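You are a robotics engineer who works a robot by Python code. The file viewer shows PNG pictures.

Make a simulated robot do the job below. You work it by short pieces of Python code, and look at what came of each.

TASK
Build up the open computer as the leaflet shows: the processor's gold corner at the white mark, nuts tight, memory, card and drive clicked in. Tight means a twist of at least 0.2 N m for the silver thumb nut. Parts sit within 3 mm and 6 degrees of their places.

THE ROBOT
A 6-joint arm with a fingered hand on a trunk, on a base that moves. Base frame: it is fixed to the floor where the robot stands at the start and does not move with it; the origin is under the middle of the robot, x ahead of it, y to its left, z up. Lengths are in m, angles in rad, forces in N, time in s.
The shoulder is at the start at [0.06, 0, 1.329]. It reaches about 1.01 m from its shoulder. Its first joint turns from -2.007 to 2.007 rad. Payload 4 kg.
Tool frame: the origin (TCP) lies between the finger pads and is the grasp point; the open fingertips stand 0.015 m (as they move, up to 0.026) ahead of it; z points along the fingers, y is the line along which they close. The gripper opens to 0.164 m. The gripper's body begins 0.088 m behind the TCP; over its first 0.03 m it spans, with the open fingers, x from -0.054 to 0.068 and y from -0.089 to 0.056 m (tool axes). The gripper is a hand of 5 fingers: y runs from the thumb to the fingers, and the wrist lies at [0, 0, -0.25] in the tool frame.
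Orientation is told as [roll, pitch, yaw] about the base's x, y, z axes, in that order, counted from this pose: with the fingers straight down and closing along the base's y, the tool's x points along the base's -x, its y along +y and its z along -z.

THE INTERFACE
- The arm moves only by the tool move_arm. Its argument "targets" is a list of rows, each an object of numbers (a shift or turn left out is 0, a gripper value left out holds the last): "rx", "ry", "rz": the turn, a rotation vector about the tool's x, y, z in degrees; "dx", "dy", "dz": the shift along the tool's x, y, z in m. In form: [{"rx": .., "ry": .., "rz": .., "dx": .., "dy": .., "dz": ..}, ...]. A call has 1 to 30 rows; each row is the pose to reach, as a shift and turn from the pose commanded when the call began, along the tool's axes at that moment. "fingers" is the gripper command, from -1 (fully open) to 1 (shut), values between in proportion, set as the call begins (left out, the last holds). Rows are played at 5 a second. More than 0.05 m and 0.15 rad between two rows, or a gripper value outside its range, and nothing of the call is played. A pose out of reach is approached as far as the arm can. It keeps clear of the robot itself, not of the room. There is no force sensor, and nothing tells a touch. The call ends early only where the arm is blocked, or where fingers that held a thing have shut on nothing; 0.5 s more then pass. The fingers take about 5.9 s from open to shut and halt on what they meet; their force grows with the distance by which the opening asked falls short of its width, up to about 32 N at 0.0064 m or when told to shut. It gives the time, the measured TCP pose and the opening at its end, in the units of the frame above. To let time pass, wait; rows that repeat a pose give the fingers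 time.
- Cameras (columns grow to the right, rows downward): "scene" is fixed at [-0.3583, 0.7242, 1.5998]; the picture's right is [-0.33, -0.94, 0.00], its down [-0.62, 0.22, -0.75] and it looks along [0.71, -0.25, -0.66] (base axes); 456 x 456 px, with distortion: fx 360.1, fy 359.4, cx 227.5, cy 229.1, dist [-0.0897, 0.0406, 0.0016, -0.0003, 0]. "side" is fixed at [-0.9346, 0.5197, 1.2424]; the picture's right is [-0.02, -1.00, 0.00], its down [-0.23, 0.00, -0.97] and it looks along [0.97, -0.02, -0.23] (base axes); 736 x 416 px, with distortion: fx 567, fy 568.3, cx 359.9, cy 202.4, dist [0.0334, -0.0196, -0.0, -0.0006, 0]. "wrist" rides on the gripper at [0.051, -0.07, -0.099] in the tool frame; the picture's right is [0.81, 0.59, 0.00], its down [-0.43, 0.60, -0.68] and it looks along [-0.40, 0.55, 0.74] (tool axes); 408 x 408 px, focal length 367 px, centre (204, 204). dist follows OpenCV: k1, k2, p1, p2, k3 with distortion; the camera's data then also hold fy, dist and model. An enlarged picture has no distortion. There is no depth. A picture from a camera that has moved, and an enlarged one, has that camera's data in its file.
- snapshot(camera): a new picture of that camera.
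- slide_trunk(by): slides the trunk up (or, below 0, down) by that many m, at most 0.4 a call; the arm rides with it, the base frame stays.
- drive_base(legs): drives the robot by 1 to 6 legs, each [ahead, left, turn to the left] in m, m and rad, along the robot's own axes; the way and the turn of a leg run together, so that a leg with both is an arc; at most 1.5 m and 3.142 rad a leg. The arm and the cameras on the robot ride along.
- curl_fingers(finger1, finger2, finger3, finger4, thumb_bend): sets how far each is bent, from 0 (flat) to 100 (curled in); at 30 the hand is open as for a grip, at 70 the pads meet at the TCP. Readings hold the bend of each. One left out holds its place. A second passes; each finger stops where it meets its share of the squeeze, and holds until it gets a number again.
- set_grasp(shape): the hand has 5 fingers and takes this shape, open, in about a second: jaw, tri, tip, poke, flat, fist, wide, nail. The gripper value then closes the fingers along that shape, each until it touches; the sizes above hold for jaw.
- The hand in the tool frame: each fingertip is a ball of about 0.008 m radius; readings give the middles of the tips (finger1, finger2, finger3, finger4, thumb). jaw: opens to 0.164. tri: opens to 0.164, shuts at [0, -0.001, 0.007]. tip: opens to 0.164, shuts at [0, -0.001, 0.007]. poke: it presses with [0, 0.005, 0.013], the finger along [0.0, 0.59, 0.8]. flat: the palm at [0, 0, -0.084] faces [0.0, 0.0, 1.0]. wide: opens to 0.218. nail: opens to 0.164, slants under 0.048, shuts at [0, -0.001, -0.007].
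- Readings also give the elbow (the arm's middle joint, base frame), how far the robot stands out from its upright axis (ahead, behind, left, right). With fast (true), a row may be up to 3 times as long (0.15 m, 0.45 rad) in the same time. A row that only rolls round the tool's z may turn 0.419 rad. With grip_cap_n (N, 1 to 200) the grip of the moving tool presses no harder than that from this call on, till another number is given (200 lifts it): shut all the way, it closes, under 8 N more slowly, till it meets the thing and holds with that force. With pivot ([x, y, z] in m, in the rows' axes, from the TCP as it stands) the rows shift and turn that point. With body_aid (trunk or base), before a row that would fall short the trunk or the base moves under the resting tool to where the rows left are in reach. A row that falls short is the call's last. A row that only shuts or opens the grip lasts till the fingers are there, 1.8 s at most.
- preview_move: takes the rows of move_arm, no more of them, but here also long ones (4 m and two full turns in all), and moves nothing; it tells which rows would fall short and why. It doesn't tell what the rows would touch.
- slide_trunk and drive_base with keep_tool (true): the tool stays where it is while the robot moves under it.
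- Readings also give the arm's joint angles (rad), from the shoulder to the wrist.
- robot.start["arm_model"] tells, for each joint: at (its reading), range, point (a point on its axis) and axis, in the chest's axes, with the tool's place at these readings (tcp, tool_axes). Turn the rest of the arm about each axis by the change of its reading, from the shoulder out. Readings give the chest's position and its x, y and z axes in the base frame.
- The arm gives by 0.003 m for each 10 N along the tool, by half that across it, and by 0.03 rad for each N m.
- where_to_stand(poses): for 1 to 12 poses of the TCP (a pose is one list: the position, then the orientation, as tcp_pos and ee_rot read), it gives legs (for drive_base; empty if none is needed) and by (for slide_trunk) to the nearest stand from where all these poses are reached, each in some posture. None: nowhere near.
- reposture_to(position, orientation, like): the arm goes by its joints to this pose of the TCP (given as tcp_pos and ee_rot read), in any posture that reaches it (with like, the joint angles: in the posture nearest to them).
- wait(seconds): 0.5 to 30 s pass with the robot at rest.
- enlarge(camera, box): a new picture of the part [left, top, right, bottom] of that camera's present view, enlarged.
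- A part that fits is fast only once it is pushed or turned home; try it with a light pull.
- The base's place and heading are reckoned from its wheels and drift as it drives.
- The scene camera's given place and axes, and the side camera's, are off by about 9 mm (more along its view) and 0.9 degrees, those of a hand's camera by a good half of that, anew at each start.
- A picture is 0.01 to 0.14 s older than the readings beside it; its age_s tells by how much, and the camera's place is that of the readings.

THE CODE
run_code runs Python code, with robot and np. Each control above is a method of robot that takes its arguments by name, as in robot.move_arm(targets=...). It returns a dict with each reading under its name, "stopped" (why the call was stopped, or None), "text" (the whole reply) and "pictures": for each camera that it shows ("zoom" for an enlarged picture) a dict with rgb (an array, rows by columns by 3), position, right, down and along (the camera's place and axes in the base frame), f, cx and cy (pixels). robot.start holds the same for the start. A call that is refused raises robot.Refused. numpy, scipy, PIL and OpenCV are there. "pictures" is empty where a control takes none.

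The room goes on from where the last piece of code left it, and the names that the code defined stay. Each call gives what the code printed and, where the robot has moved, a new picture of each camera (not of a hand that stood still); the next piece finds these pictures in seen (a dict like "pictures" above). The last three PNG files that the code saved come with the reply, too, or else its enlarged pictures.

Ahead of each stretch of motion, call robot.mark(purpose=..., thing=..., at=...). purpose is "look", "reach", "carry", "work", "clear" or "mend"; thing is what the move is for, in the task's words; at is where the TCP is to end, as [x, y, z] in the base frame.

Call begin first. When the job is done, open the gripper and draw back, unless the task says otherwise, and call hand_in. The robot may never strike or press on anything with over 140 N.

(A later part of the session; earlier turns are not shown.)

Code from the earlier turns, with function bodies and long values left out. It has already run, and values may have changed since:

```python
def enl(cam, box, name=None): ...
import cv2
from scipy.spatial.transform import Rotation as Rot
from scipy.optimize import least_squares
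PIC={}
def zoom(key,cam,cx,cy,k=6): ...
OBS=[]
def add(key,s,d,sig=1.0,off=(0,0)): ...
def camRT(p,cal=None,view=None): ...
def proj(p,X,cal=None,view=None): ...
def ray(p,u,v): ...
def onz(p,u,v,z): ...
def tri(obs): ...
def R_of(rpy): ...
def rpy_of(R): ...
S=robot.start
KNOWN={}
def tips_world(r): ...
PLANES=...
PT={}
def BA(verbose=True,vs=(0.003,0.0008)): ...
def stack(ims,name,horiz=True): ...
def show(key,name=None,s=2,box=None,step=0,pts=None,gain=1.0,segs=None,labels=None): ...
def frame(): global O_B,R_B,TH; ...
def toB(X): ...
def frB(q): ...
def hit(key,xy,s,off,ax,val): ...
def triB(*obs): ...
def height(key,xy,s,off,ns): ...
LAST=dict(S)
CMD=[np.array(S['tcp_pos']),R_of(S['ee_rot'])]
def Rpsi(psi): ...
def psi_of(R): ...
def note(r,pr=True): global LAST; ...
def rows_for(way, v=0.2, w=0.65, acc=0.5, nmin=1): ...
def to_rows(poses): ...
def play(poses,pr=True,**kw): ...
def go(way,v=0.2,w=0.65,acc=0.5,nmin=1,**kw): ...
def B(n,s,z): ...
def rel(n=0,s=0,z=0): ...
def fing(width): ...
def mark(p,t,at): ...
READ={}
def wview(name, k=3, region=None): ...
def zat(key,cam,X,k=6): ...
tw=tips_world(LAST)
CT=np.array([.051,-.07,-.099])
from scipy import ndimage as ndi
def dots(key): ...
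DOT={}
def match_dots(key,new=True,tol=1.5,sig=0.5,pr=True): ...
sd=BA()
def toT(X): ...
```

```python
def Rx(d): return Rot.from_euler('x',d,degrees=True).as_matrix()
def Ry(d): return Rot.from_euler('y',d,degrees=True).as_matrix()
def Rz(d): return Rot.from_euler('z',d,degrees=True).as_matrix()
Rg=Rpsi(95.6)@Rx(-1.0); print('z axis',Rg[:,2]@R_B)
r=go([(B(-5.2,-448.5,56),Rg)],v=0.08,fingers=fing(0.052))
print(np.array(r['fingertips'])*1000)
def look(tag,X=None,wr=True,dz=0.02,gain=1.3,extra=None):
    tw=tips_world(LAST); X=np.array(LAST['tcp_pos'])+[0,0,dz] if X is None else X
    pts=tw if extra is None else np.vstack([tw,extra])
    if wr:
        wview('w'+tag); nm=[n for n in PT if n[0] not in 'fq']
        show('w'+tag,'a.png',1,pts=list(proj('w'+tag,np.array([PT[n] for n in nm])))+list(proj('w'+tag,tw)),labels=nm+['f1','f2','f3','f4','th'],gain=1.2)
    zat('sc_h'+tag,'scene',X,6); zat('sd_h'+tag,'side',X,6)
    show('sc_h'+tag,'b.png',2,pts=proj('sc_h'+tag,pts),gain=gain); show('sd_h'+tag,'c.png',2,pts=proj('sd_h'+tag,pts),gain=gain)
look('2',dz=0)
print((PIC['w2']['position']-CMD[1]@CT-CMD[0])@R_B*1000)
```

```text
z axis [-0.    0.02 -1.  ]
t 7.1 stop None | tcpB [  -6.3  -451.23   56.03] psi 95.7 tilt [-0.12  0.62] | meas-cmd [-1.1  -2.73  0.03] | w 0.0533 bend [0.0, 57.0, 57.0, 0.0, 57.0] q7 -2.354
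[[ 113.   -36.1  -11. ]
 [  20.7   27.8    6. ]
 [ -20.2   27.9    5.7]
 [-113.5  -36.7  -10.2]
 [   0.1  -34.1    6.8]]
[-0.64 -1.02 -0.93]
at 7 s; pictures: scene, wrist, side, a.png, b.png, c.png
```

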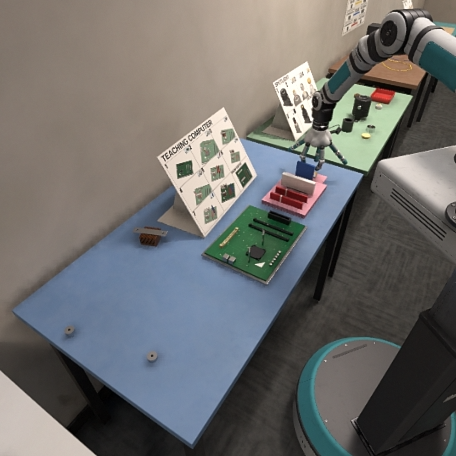

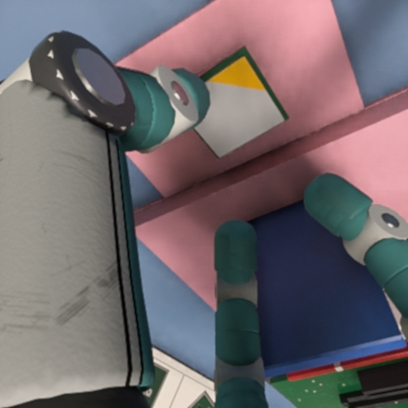

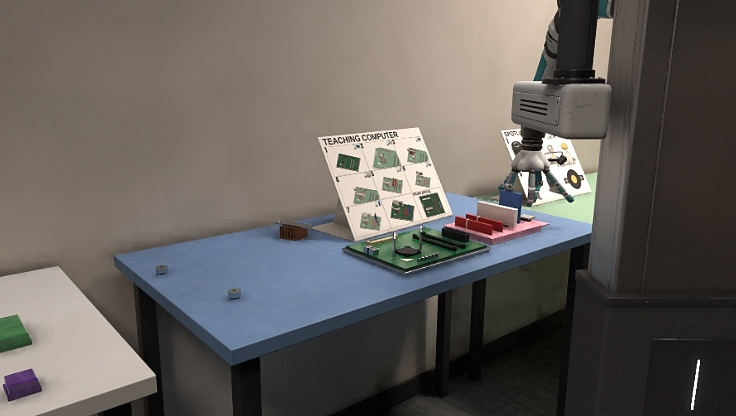

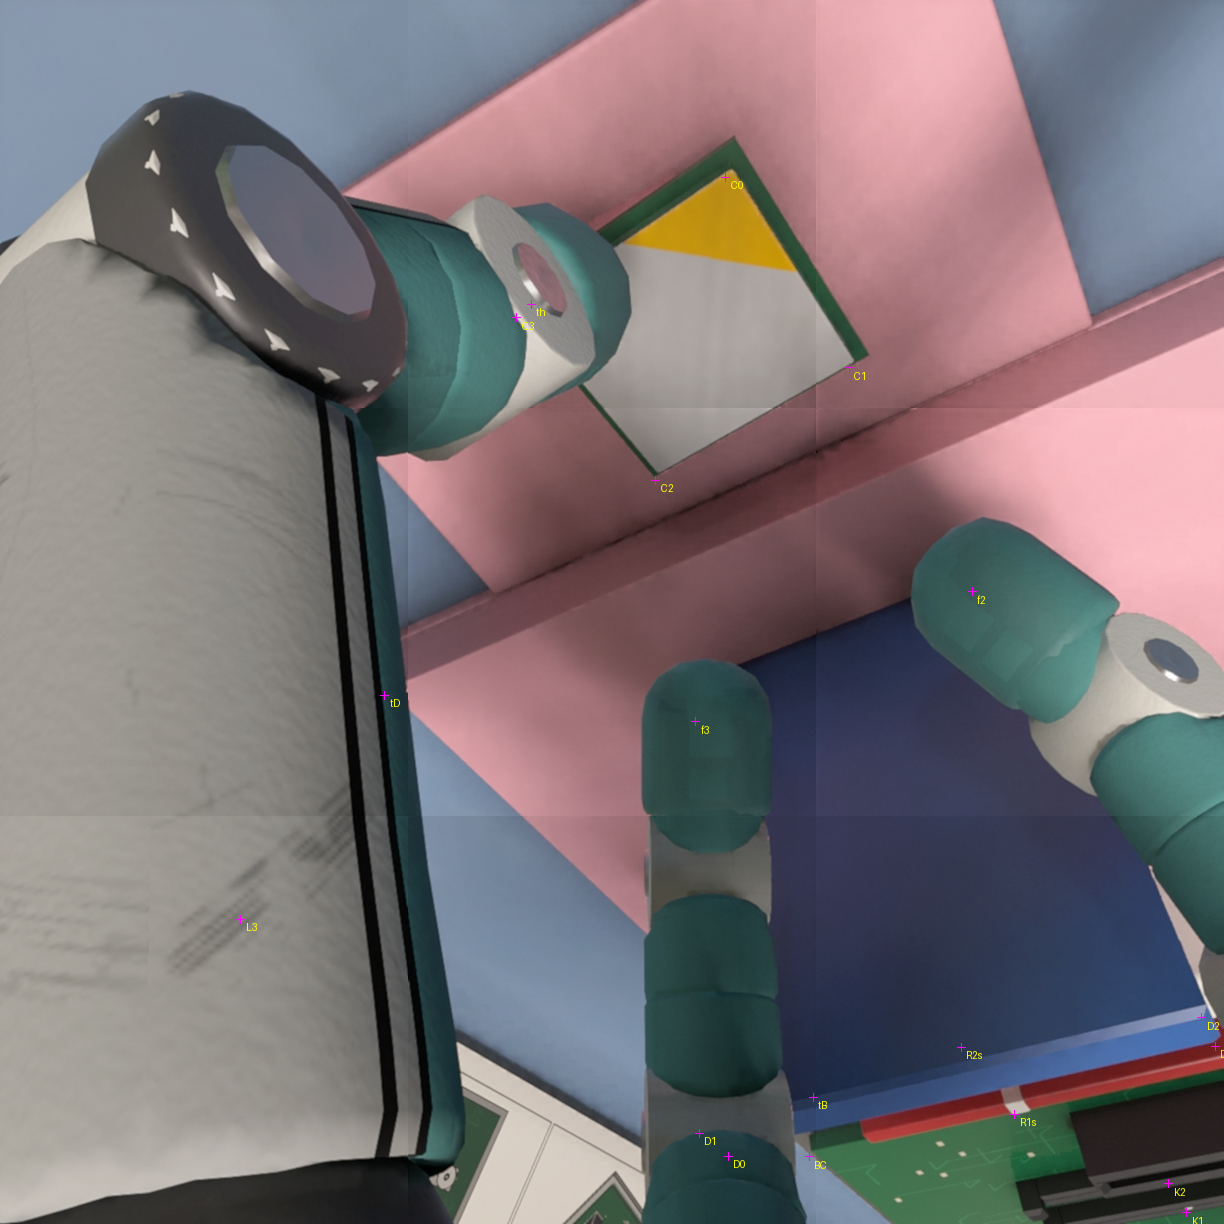

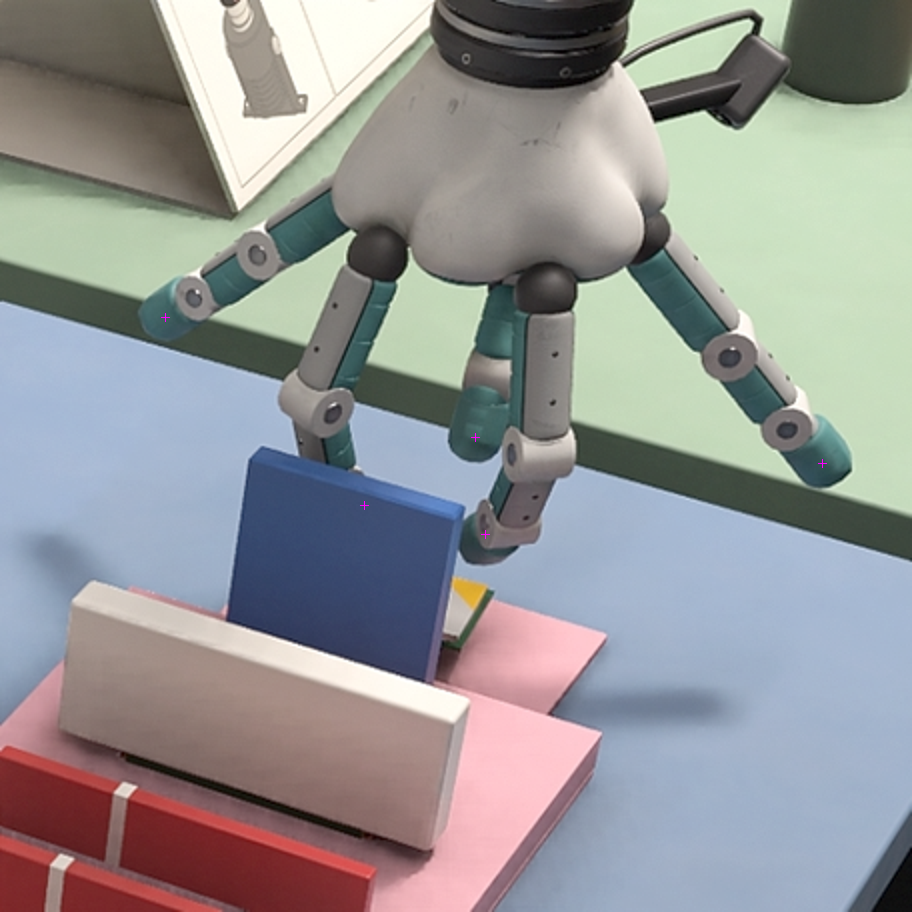

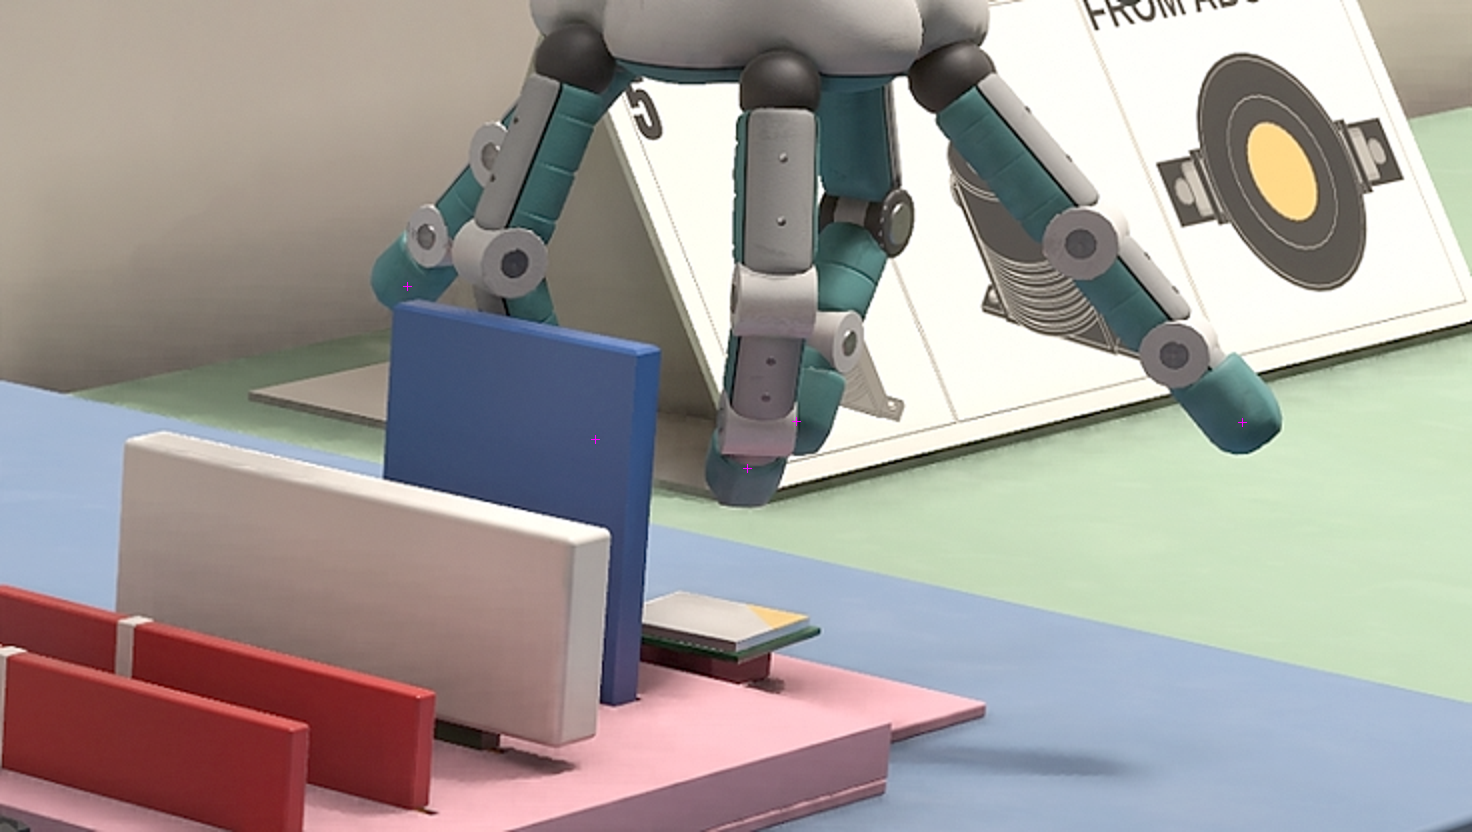

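```python
al=np.array([-0.398,0.548,0.7355]); al/=np.linalg.norm(al); ri=np.array([np.cos(np.radians(36)),np.sin(np.radians(36)),0]); dn=np.cross(al,ri)
RCT=np.array([ri,dn,np.cross(ri,dn)]).T
PIC['T']=dict(position=CT,right=RCT[:,0],down=RCT[:,1],along=RCT[:,2],f=PIC['w2']['f'],cx=612.,cy=612.,cam='wrist',rgb=PIC['w2']['rgb'])
def tipT(i,r,z=6.5):
    a=np.radians([-18,54,126,198,270][i]); return np.array([r*np.cos(a),r*np.sin(a),z])/1000
OBS[:]=[o for o in OBS if not(o[0]=='w1' and o[1].startswith('f1'))]
for n,i,rr,xy,sg in [('ft1',1,37.5,(1001,593),4),('ft2',2,37.5,(705,731),4),('ft3',1,34.5,(977,588),4),('ft4',2,34.5,(707,715),4),('ft5',4,34.3,(545,292),12)]:
    KNOWN[n]=(tipT(i,rr),0.0002); add('T',1,{n:xy},sg)
add('w2',1,dict(C0=(732,171),C1=(854,361),C2=(658,473),D2=(1205,1003),D3=(1216,1037),R1s=(1017,1107),BC=(813,1149),K1=(1189,1208)),1.3)
add('w1',1,dict(tF=(240,75))); add('w0_a',2.5,dict(tF=(62,568)))
tw=tips_world(LAST)
def blend(name):
    # wrist view pose: mean of picture's, reading's and commanded pose
    p=PIC[name]; r,cp,cR=READ[name]
    if 'raw' not in p: camRT(p); p['raw']=(np.array(p['position']),p['R0'].copy())
    R1=p['raw'][1]@RCT.T; t1=p['raw'][0]-R1@CT
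    Rm=Rot.from_matrix([R1,R_of(r['ee_rot'])]).mean().as_matrix(); tm=(t1+np.array(r['tcp_pos'])+cp)/3
    p['position']=tm+Rm@CT; p['R0']=Rm@RCT
def toolpose(name):
    R,t=camRT(PIC[name]); Rc,tc=camRT(PIC['T']); Rt=R@Rc.T; return t-Rt@tc,Rt
for k in ['w1','w2']: blend(k)
match_dots('w2',tol=2)
np.set_printoptions(precision=4); sd=BA(); frame(); np.set_printoptions(precision=2)
def report(k):
    t,R=toolpose(k); r,cp,cR=READ[k]
    print(k,'true',toB(t)*1000,'psi %.2f'%psi_of(R),'tilt',np.degrees((R[:,2]@R_B)[:2]),'| true-cmd',(t-cp)@R_B*1000,'rot',np.degrees(Rot.from_matrix(R@cR.T).as_rotvec()@R_B),'| true-read',(t-r['tcp_pos'])@R_B*1000)
for k in ['w1','w2']: report(k)
t,R=toolpose('w2')
for n in ['C0','C1','C2','C3','D1','D2']: print(n,toB(PT[n])*1000,(PT[n]-t)@R*1000)
print('f3 mid',triB(('sc_h2',(334,411),2,(0,0)),('sd_h2',(515,262),2,(0,0))))
print('f2 base',triB(('sc_h2',(547,287),2,(0,0)),('sd_h2',(780,88),2,(0,0))),'f3 base',triB(('sc_h2',(377,252),2,(0,0)),('sd_h2',(575,63),2,(0,0))))
```

```text
w2 dots 6 matched 6 shift [1.35 1.69 0.02] area 8.894292060025165
scene [ 0.003  -0.0026  0.0028 -0.0053 -0.0064  0.0086] sd [0.0014 0.002  0.0017 0.003  0.0021 0.0028]
side [-0.0002 -0.0035 -0.0055 -0.      0.0018  0.0019] sd [0.0007 0.0022 0.001  0.0038 0.0012 0.0035]
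wrist [-0.0008 -0.0029 -0.0051 -0.013   0.0032  0.0042] sd [0.0019 0.0024 0.0024 0.0005 0.0004 0.0007]
w0 [ 0.0004  0.0009  0.0011 -0.0001  0.0002  0.0006]
w1 [-0.0001 -0.0002  0.0008 -0.0005  0.0001 -0.0004]
w2 [ 0.0008 -0.0005  0.0001  0.0001 -0.0005  0.0002]
sc_b1 29 rms 0.22 []
sd_b1 26 rms 0.28 []
sd_b2 15 rms 0.44 []
sd_t 11 rms 0.46 []
sc_t 13 rms 0.43 []
sc_b2 24 rms 0.33 []
w0_a 12 rms 0.46 []
w0_b 4 rms 0.47 []
w0_c 14 rms 0.40 []
sc_h0 5 rms 0.95 []
sd_n 2 rms 0.25 []
sc_n1 1 rms 0.31 []
sc_n2 1 rms 0.19 []
sc_c 11 rms 0.21 []
sd_c 10 rms 0.25 []
sc_full 6 rms 0.51 []
sd_full 6 rms 0.36 []
w1 31 rms 0.37 []
sc_h1 5 rms 1.15 []
sd_h1 5 rms 1.66 []
T 5 rms 6.23 []
w2 14 rms 0.75 []
w1 true [ -11.17 -434.34  125.99] psi 95.24 tilt [-0.23 -0.06] | true-cmd [-1.38  1.87  0.09] rot [-0.06  0.23 -0.09] | true-read [ 0.61 -0.21 -0.41]
w2 true [  -6.33 -450.05   56.15] psi 95.74 tilt [-0.05  0.64] | true-cmd [-0.8  -1.8  -0.22] rot [-0.36 -0.04  0.15] | true-read [ 0.3   0.92 -0.25]
C0 [ -20.92 -469.39    4.65] [ 16.45 -18.35  51.3 ]
C1 [ -24.35 -434.      4.64] [16.33 17.2  51.7 ]
C2 [  11.46 -430.49    4.64] [-19.65  17.11  51.72]
C3 [  14.69 -466.35    4.65] [-19.28 -18.89  51.3 ]
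D1 [  34.65 -379.28   87.13] [-47.86  66.67 -30.23]
D2 [ -34.93 -378.86   86.78] [ 21.33  74.03 -29.8 ]
f3 mid [  17.29 -392.9    98.09]
f2 base [ -36.14 -418.01  145.6 ] f3 base [  18.29 -413.27  144.65]
at 7 s; pictures: none, as the robot has not moved
```

```python
AM=S['arm_model']
def fk_chest(q):
    R=np.eye(3);t=np.zeros(3)
    for i in range(7):
        a=np.array(AM['axis'][i]); 
        if np.linalg.norm(a)==0: continue
        Ri=Rot.from_rotvec(a/np.linalg.norm(a)*(q[i]-AM['at'][i])).as_matrix(); p=np.array(AM['point'][i])
        t=t+R@(p-Ri@p); R=R@Ri
    A=np.array(AM['tool_axes']).T; U,_,Vt=np.linalg.svd(A)
    return R@np.array(AM['tcp'])+t, R@U@Vt
def fk(q,r):
    C=np.array(r['chest axes']).T; t,R=fk_chest(q); return C@t+np.array(r['chest position']),C@R
def ik(p,R,r,q0=None):
    q0=np.array(r['joint angles'],float) if q0 is None else np.array(q0); J=[0,1,3,4,5,6]
    def f(x):
        q=q0.copy(); q[J]=x; t,Rr=fk(q,r); return np.concatenate([t-p,0.3*Rot.from_matrix(Rr@R.T).as_rotvec()])
    q=q0.copy(); q[J]=least_squares(f,q0[J]).x; return q
def jrep(k):
    r,cp,cR=READ[k]; t,R=toolpose(k); q=np.array(r['joint angles']); tf,Rf=fk(q,r)
    print(k,'q',q,'| q-ik(cmd) mrad',(q-ik(cp,cR,r))*1000,'| true-fk',(t-tf)@R_B*1000,np.degrees(Rot.from_matrix(R@Rf.T).as_rotvec()@R_B),'chest',r['chest position'])
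for k in ['w1','w2']: jrep(k)
```

```text
w1 q [-0.01  1.05  0.    1.37 -0.    0.73 -2.32] | q-ik(cmd) mrad [  0.71 -11.82   0.    18.51  -3.67  -5.4    5.83] | true-fk [ 2.29  0.36 -1.77] [0.01 0.09 0.13] chest [0.0026, 0.0008, 1.3287]
w2 q [ 0.01  1.24  0.    1.2   0.01  0.71 -2.35] | q-ik(cmd) mrad [ 2.14 -7.8   0.   11.01 -7.67 -7.08  2.12] | true-fk [ 1.27 -0.08 -1.96] [ 0.01 -0.05  0.07] chest [0.0028, 0.0007, 1.3287]
at 7 s; pictures: none, as the robot has not moved
```

```python
t,R=toolpose('w2')
d=R@np.array([-1.54,1.6,44.8])/1000
go([(CMD[0]+d*[1,1,0.4],None),(CMD[0]+d,None)],v=0.05)
wview('w3'); show('w3','a.png',1,gain=1.2)
zat('sd_h3','side',LAST['tcp_pos']); show('sd_h3','c.png',2,gain=1.3)
```

```text
t 8.7 stop None | tcpB [  -3.81 -448.87   12.  ] psi 95.7 tilt [-0.12  0.62] | meas-cmd [ 0.39 -2.86  0.41] | w 0.0533 bend [0.0, 57.0, 57.0, 0.0, 57.0] q7 -2.351
at 9 s; pictures: scene, wrist, side, a.png, c.png
```

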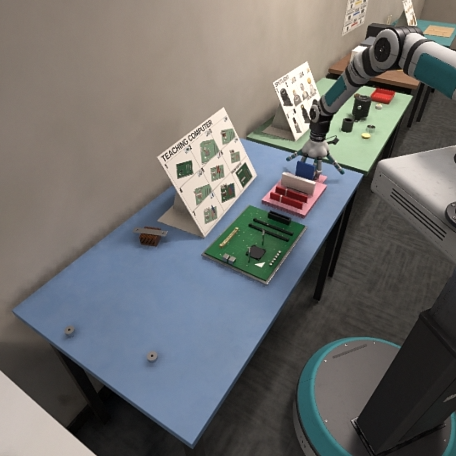

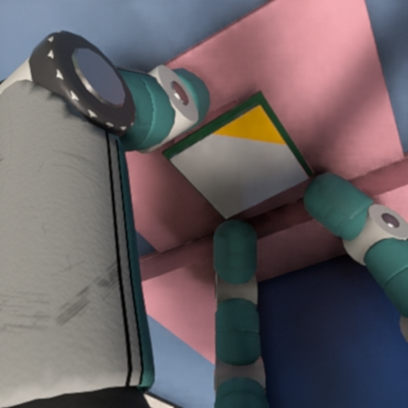

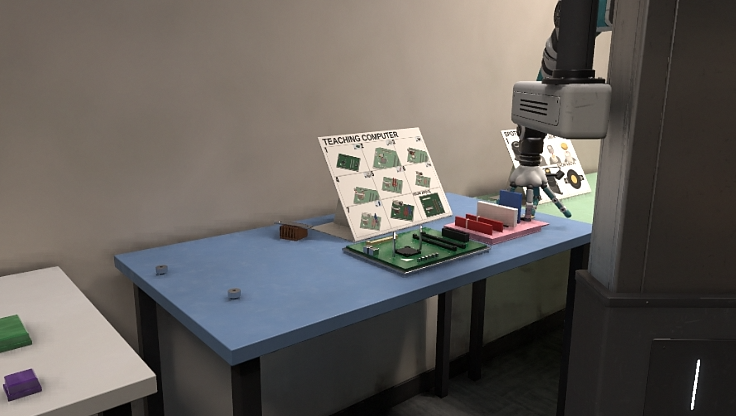

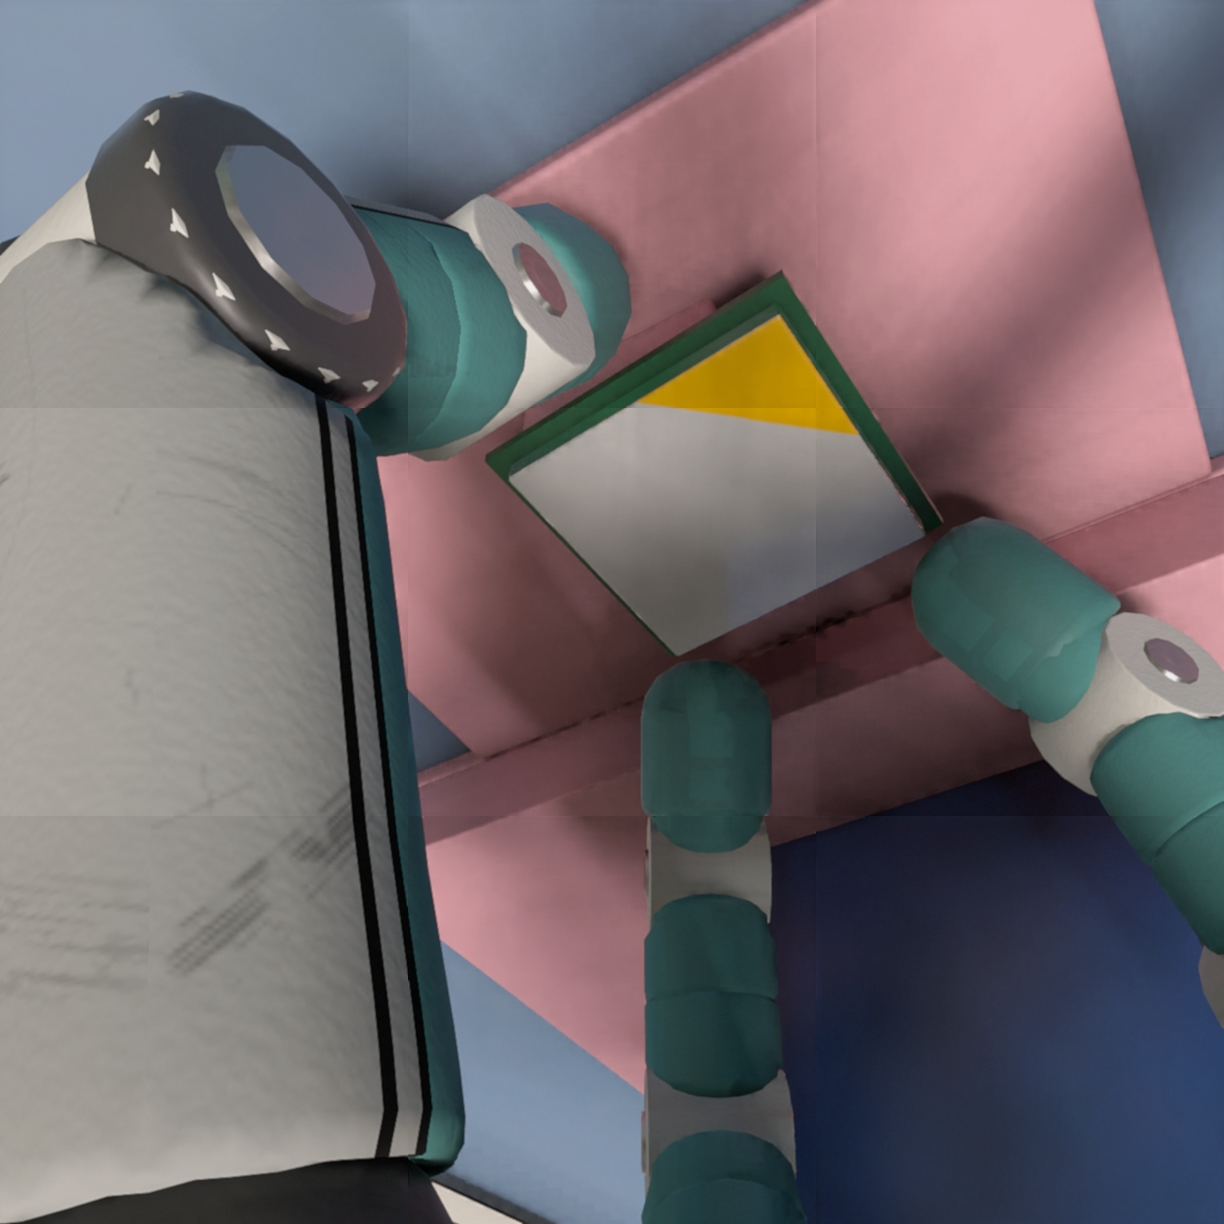

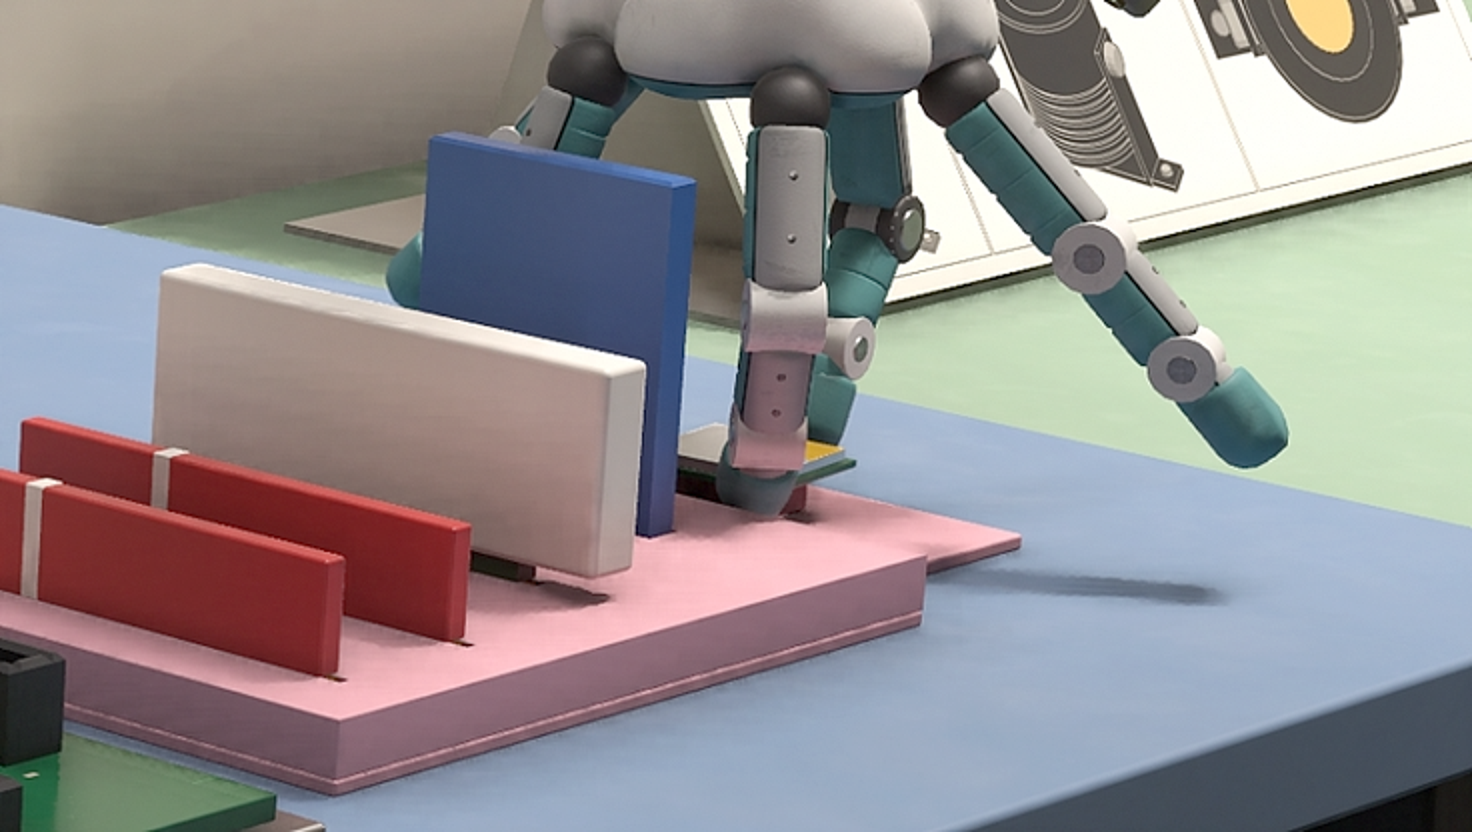

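```python
def fitpose(obs,t0,R0,prior=(0.02,0.2)):
    # obs: (pic, model point [m], (u,v), sigma)
    def f(x):
        R=Rot.from_rotvec(x[3:]).as_matrix()@R0; t=t0+x[:3]
        return np.concatenate([(proj(k,t+R@np.asarray(m))-uv)/sg for k,m,uv,sg in obs]+[x[:3]/prior[0],x[3:]/prior[1]])
    s=least_squares(f,np.zeros(6),x_scale=1e-3); 
    return t0+s.x[:3],Rot.from_rotvec(s.x[3:]).as_matrix()@R0,s.fun[:-6]
h=0.0179
LID=[(h,-h,0),(h,h,0),(-h,h,0),(-h,-h,0)]
def cpuT(uv):
    t,R,e=fitpose([('T',m,u,1) for m,u in zip(LID,uv) if u is not None],np.array([0,0,.007]),np.eye(3),(0.02,0.05)); print('cpu in tool',t*1000,np.degrees(Rot.from_matrix(R).as_rotvec()),e); return t,R
uv=[(779,317),(924,535),(679,655),(509,479)]; cpuT(uv)
add('w3',1,dict(zip(['C0','C1','C2','C3'],uv)),1.3); blend('w3')
```

```text
cpu in tool [ 0.73 -1.44  6.89] [0.71 0.14 0.4 ] [-0.43 -0.25  0.65  0.1  -1.   -0.22  0.73  0.38]
at 9 s; pictures: none, as the robot has not moved
```

```python
def hold(n=1,**kw): return play([(CMD[0].copy(),CMD[1].copy())]*n,**kw)
r=hold(1,fingers=1,grip_cap_n=10); print(r['text'])
wview('w4'); show('w4','a.png',1,gain=1.2)
```

```text
t 10.2 stop None | tcpB [  -4.44 -448.37   13.9 ] psi 95.7 tilt [-0.12  0.62] | meas-cmd [-0.24 -2.37  2.31] | w 0.0412 bend [10.0, 61.0, 61.0, 10.0, 61.0] q7 -2.349
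clock: 10.2
tcp_pos: [0.6987, 0.0019, 0.83]
ee_rot: [0.011, 0.001, 0.77]
grip_width: 0.0412
shape: tri
bend: [10.0, 61.0, 61.0, 10.0, 61.0]
fingertips: [[0.1076, -0.035, -0.0059], [0.0157, 0.0226, 0.006], [-0.016, 0.0232, 0.0049], [-0.108, -0.0354, -0.0057], [0.0003, -0.0261, 0.0057]]
joint angles: [0.002, 1.349, 0.0, 1.107, 0.012, 0.693, -2.349]
elbow: [0.413, 0.0011, 1.3679]
joints allow a turn about the tool's z of: [5.236, -0.524]
trunk travel left (down, up): [-0.857, 0.133]
robot x, y, heading: [-0.0021, 0.0025, 0.002]
stands out: [0.815, 0.308, 0.308, 0.308]
chest position: [0.0026, 0.0007, 1.3288]
chest axes: [[1.0, 0.0, -0.0022], [0.0, 1.0, -0.0008], [0.0022, 0.0008, 1.0]]
at 10 s; pictures: scene, wrist, side, a.png
```

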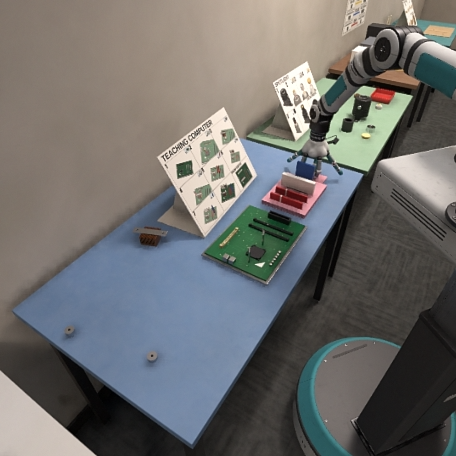

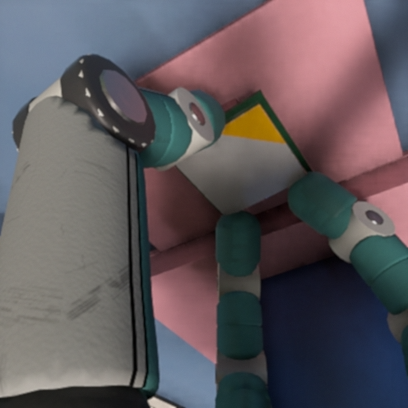

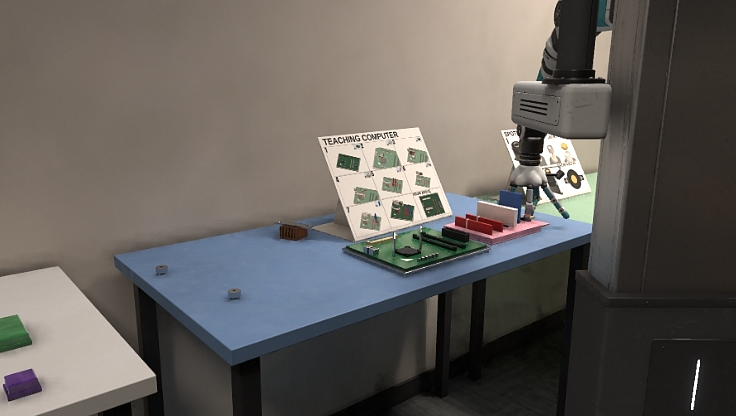

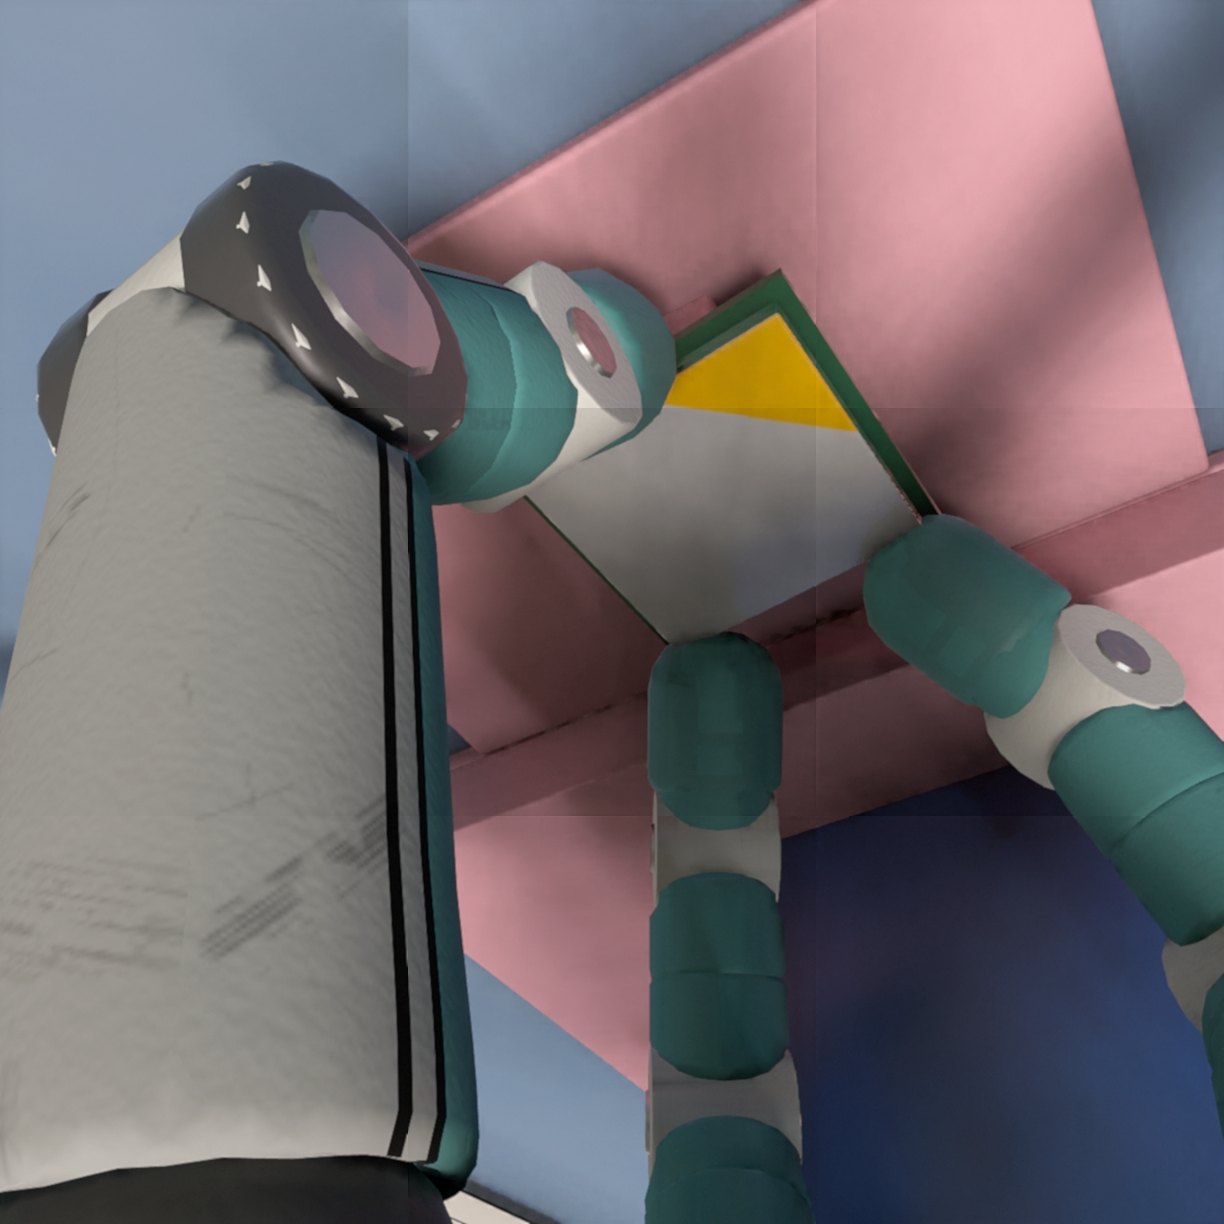

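```python
mark('carry','processor',B(-27,62,20))
r=go([(rel(z=5),None)],v=0.02); print(np.array(r['fingertips'])*1000)
wview('w5'); show('w5','a.png',1,gain=1.2)
zat('sd_h5','side',LAST['tcp_pos']); show('sd_h5','c.png',5,[300,130,500,290],gain=1.3)
```

```text
t 11.3 stop None | tcpB [  -3.99 -447.32   18.3 ] psi 95.7 tilt [-0.12  0.62] | meas-cmd [ 0.21 -1.32  1.71] | w 0.0392 bend [16.0, 62.0, 62.0, 11.0, 62.0] q7 -2.349
[[ 101.9  -32.7   -1.8]
 [  14.9   21.     4.8]
 [ -15.4   20.8    5.2]
 [-106.9  -33.9   -5.3]
 [  -0.2  -21.5    4.1]]
at 11 s; pictures: scene, wrist, side, a.png, c.png
```

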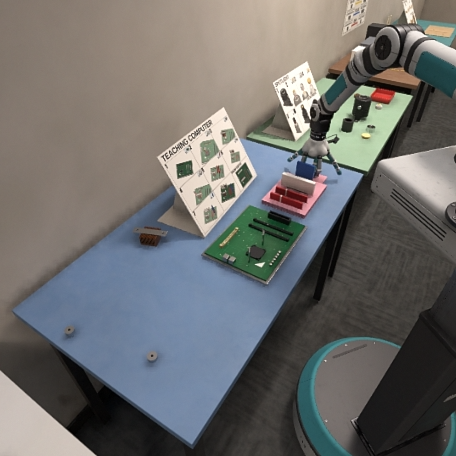

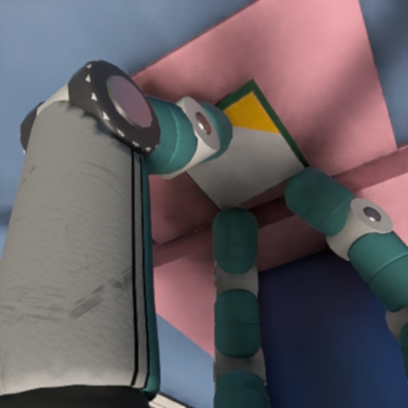

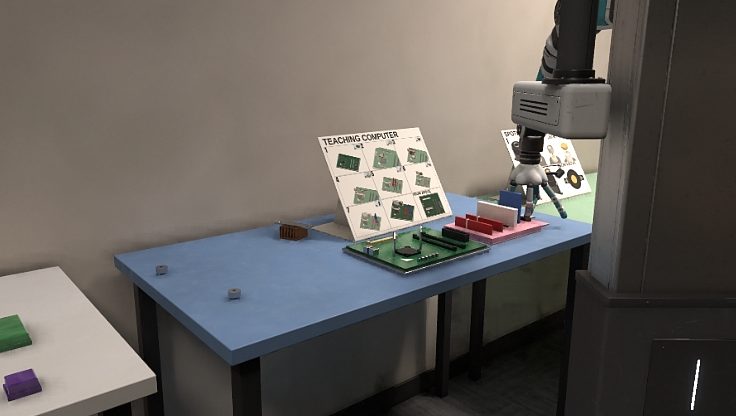

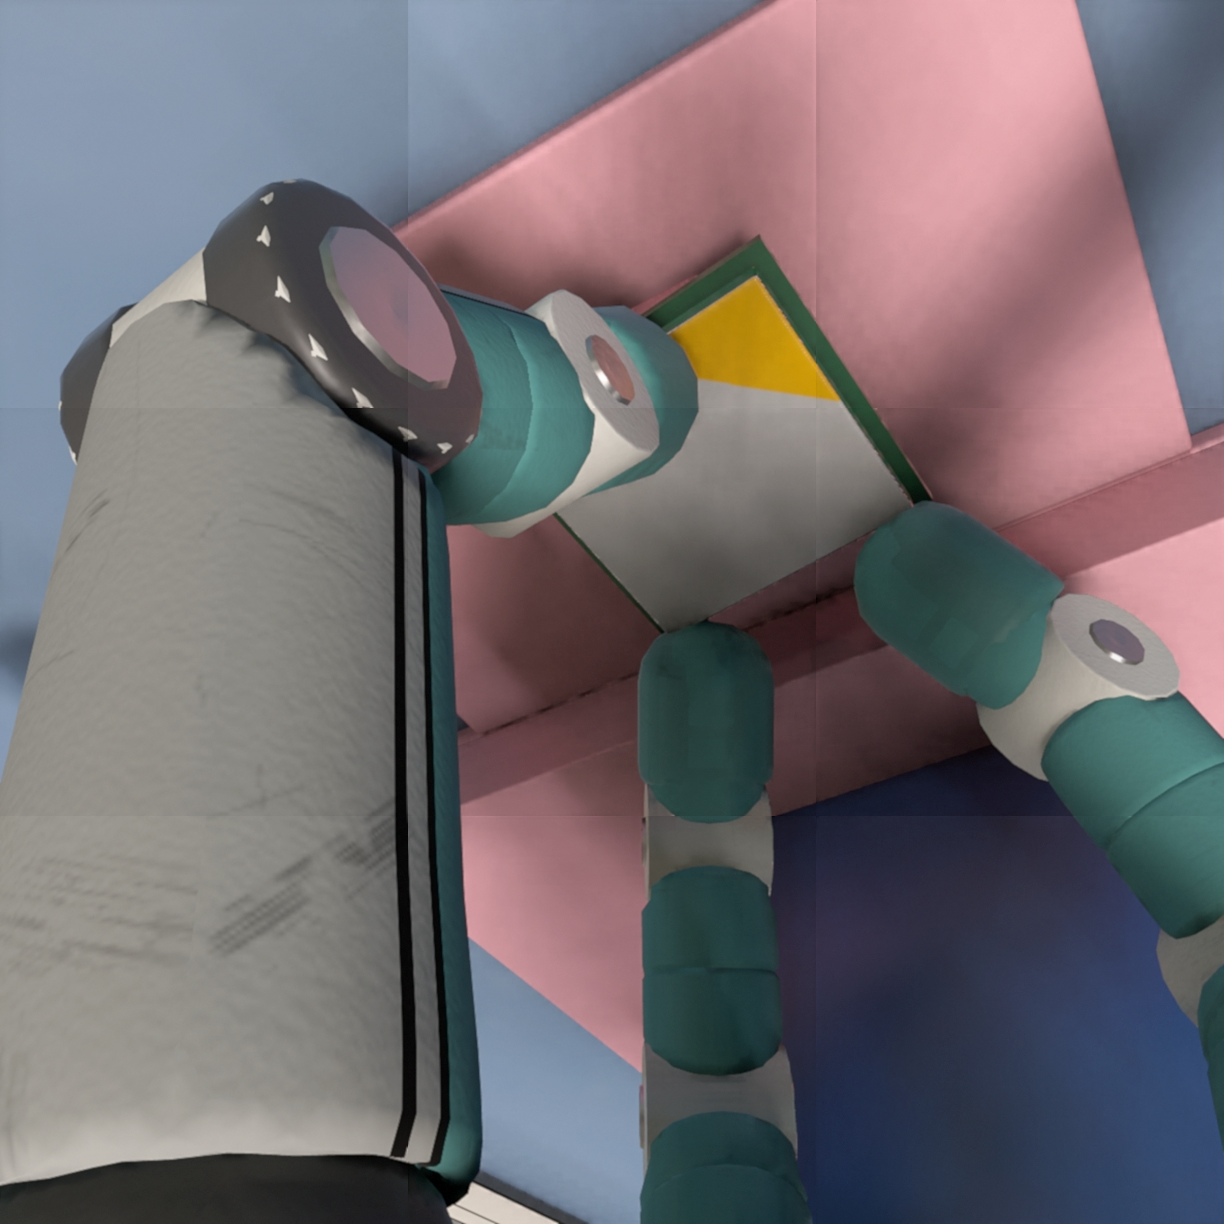

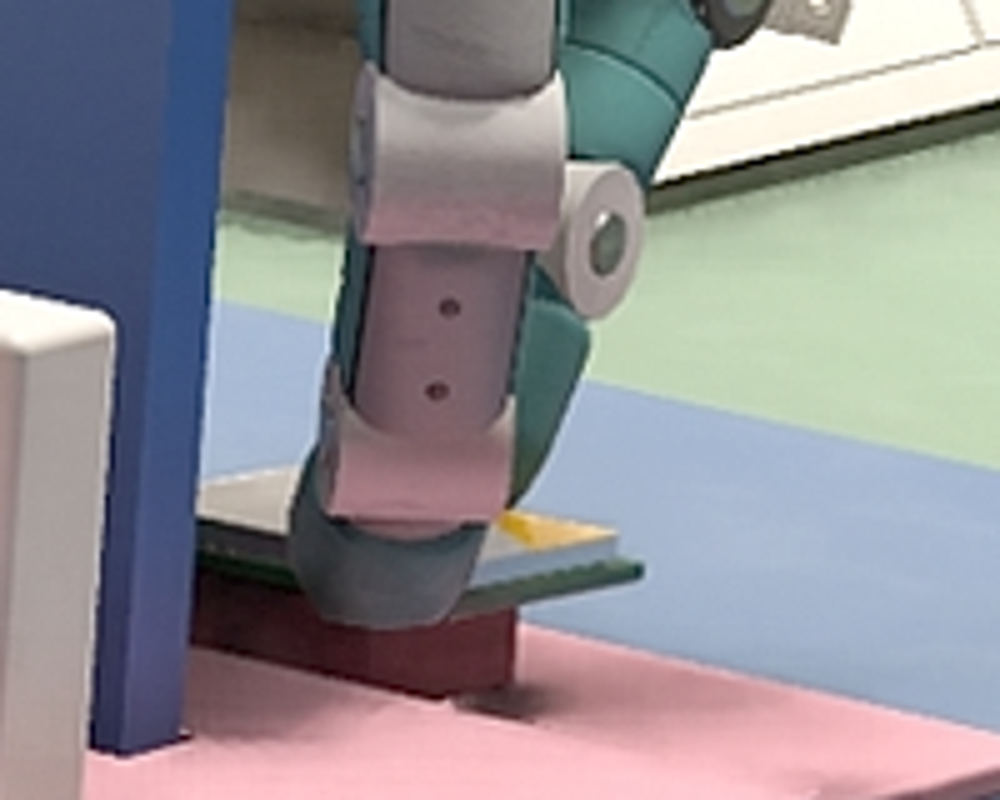

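```python
mark('mend','processor',rel(z=-9))
r=hold(1,fingers=fing(0.052)); print(np.array(r['fingertips'])*1000)
wview('w6'); show('w6','a.png',1,gain=1.2)
```

```text
t 12.4 stop None | tcpB [  -5.11 -448.73   17.2 ] psi 95.7 tilt [-0.12  0.62] | meas-cmd [-0.91 -2.73  0.61] | w 0.0512 bend [0.0, 57.0, 58.0, 8.0, 57.0] q7 -2.349
[[ 112.5  -36.9  -10.9]
 [  20.4   27.8    7.3]
 [ -18.4   27.     7.2]
 [-108.4  -35.5   -6.8]
 [   0.1  -33.8    7. ]]
at 12 s; pictures: scene, wrist, side, a.png
```

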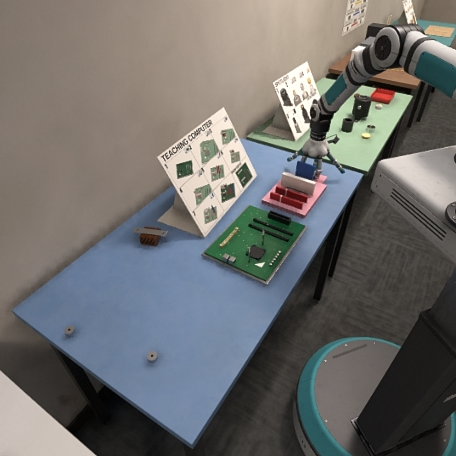

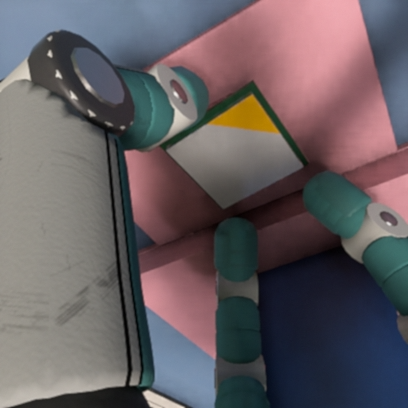

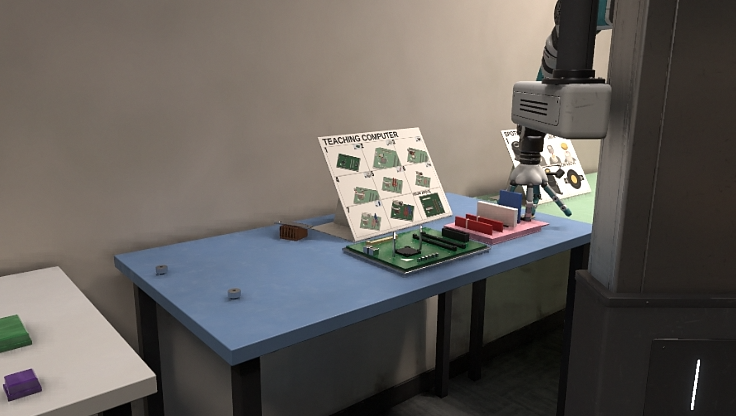

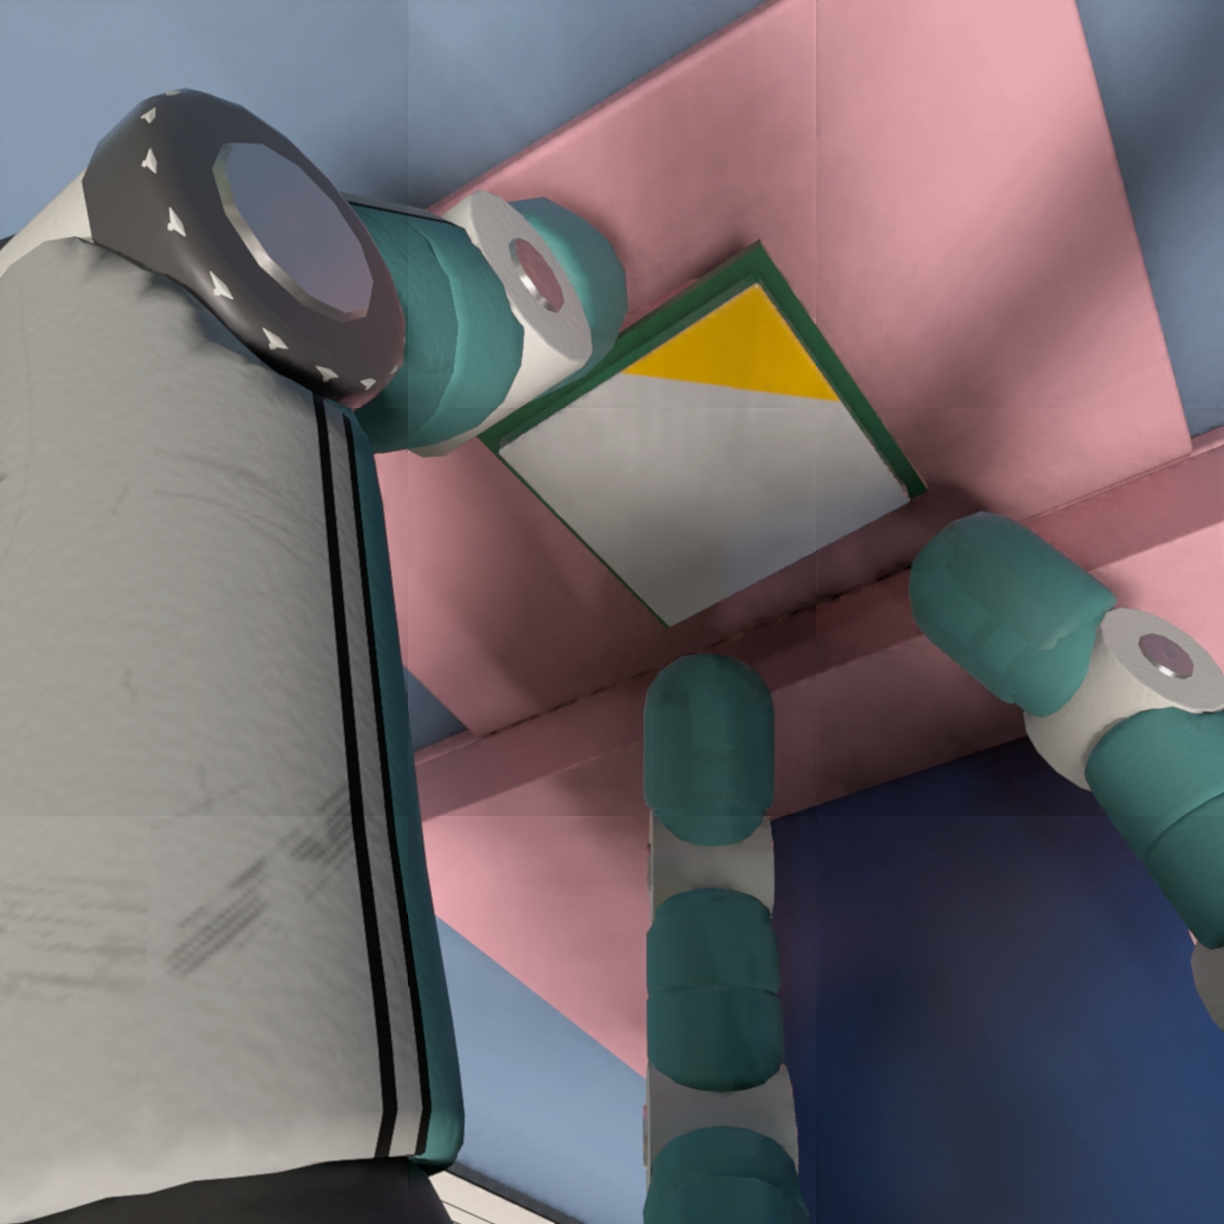

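```python
uv=[(756,285),(909,499),(671,626),(500,452)]; t,R=cpuT(uv)
d=CMD[1]@np.array([t[0]*0.7,0,t[2]-0.0027])
go([(CMD[0]+d,None)],v=0.03)
r=hold(1,fingers=1,grip_cap_n=8); print(np.array(r['fingertips'])*1000)
wview('w7'); show('w7','a.png',1,gain=1.2)
zat('sd_h5','side',LAST['tcp_pos']); show('sd_h5','c.png',5,[300,110,500,270],gain=1.3)
```

```text
cpu in tool [ 0.22 -3.1  11.74] [ 0.65 -0.17 -0.96] [ 0.07 -0.71 -0.32  0.74  0.18 -0.6   0.07  0.62]
t 13.6 stop None | tcpB [  -4.59 -448.89    7.3 ] psi 95.7 tilt [-0.02  0.75] | meas-cmd [-0.22 -3.03 -0.25] | w 0.0516 bend [0.0, 57.0, 58.0, 8.0, 57.0] q7 -2.351
t 14.9 stop None | tcpB [  -4.4  -449.93    6.6 ] psi 95.7 tilt [-0.12  0.62] | meas-cmd [-0.03 -4.07 -0.95] | w 0.039 bend [12.0, 64.0, 63.0, 15.0, 61.0] q7 -2.351
[[ 105.9  -34.4   -4.7]
 [  12.9   16.4    4.8]
 [ -13.1   18.5    4.4]
 [-100.7  -33.3   -1.2]
 [  -0.1  -24.3    5. ]]
at 15 s; pictures: scene, wrist, side, a.png, c.png
```

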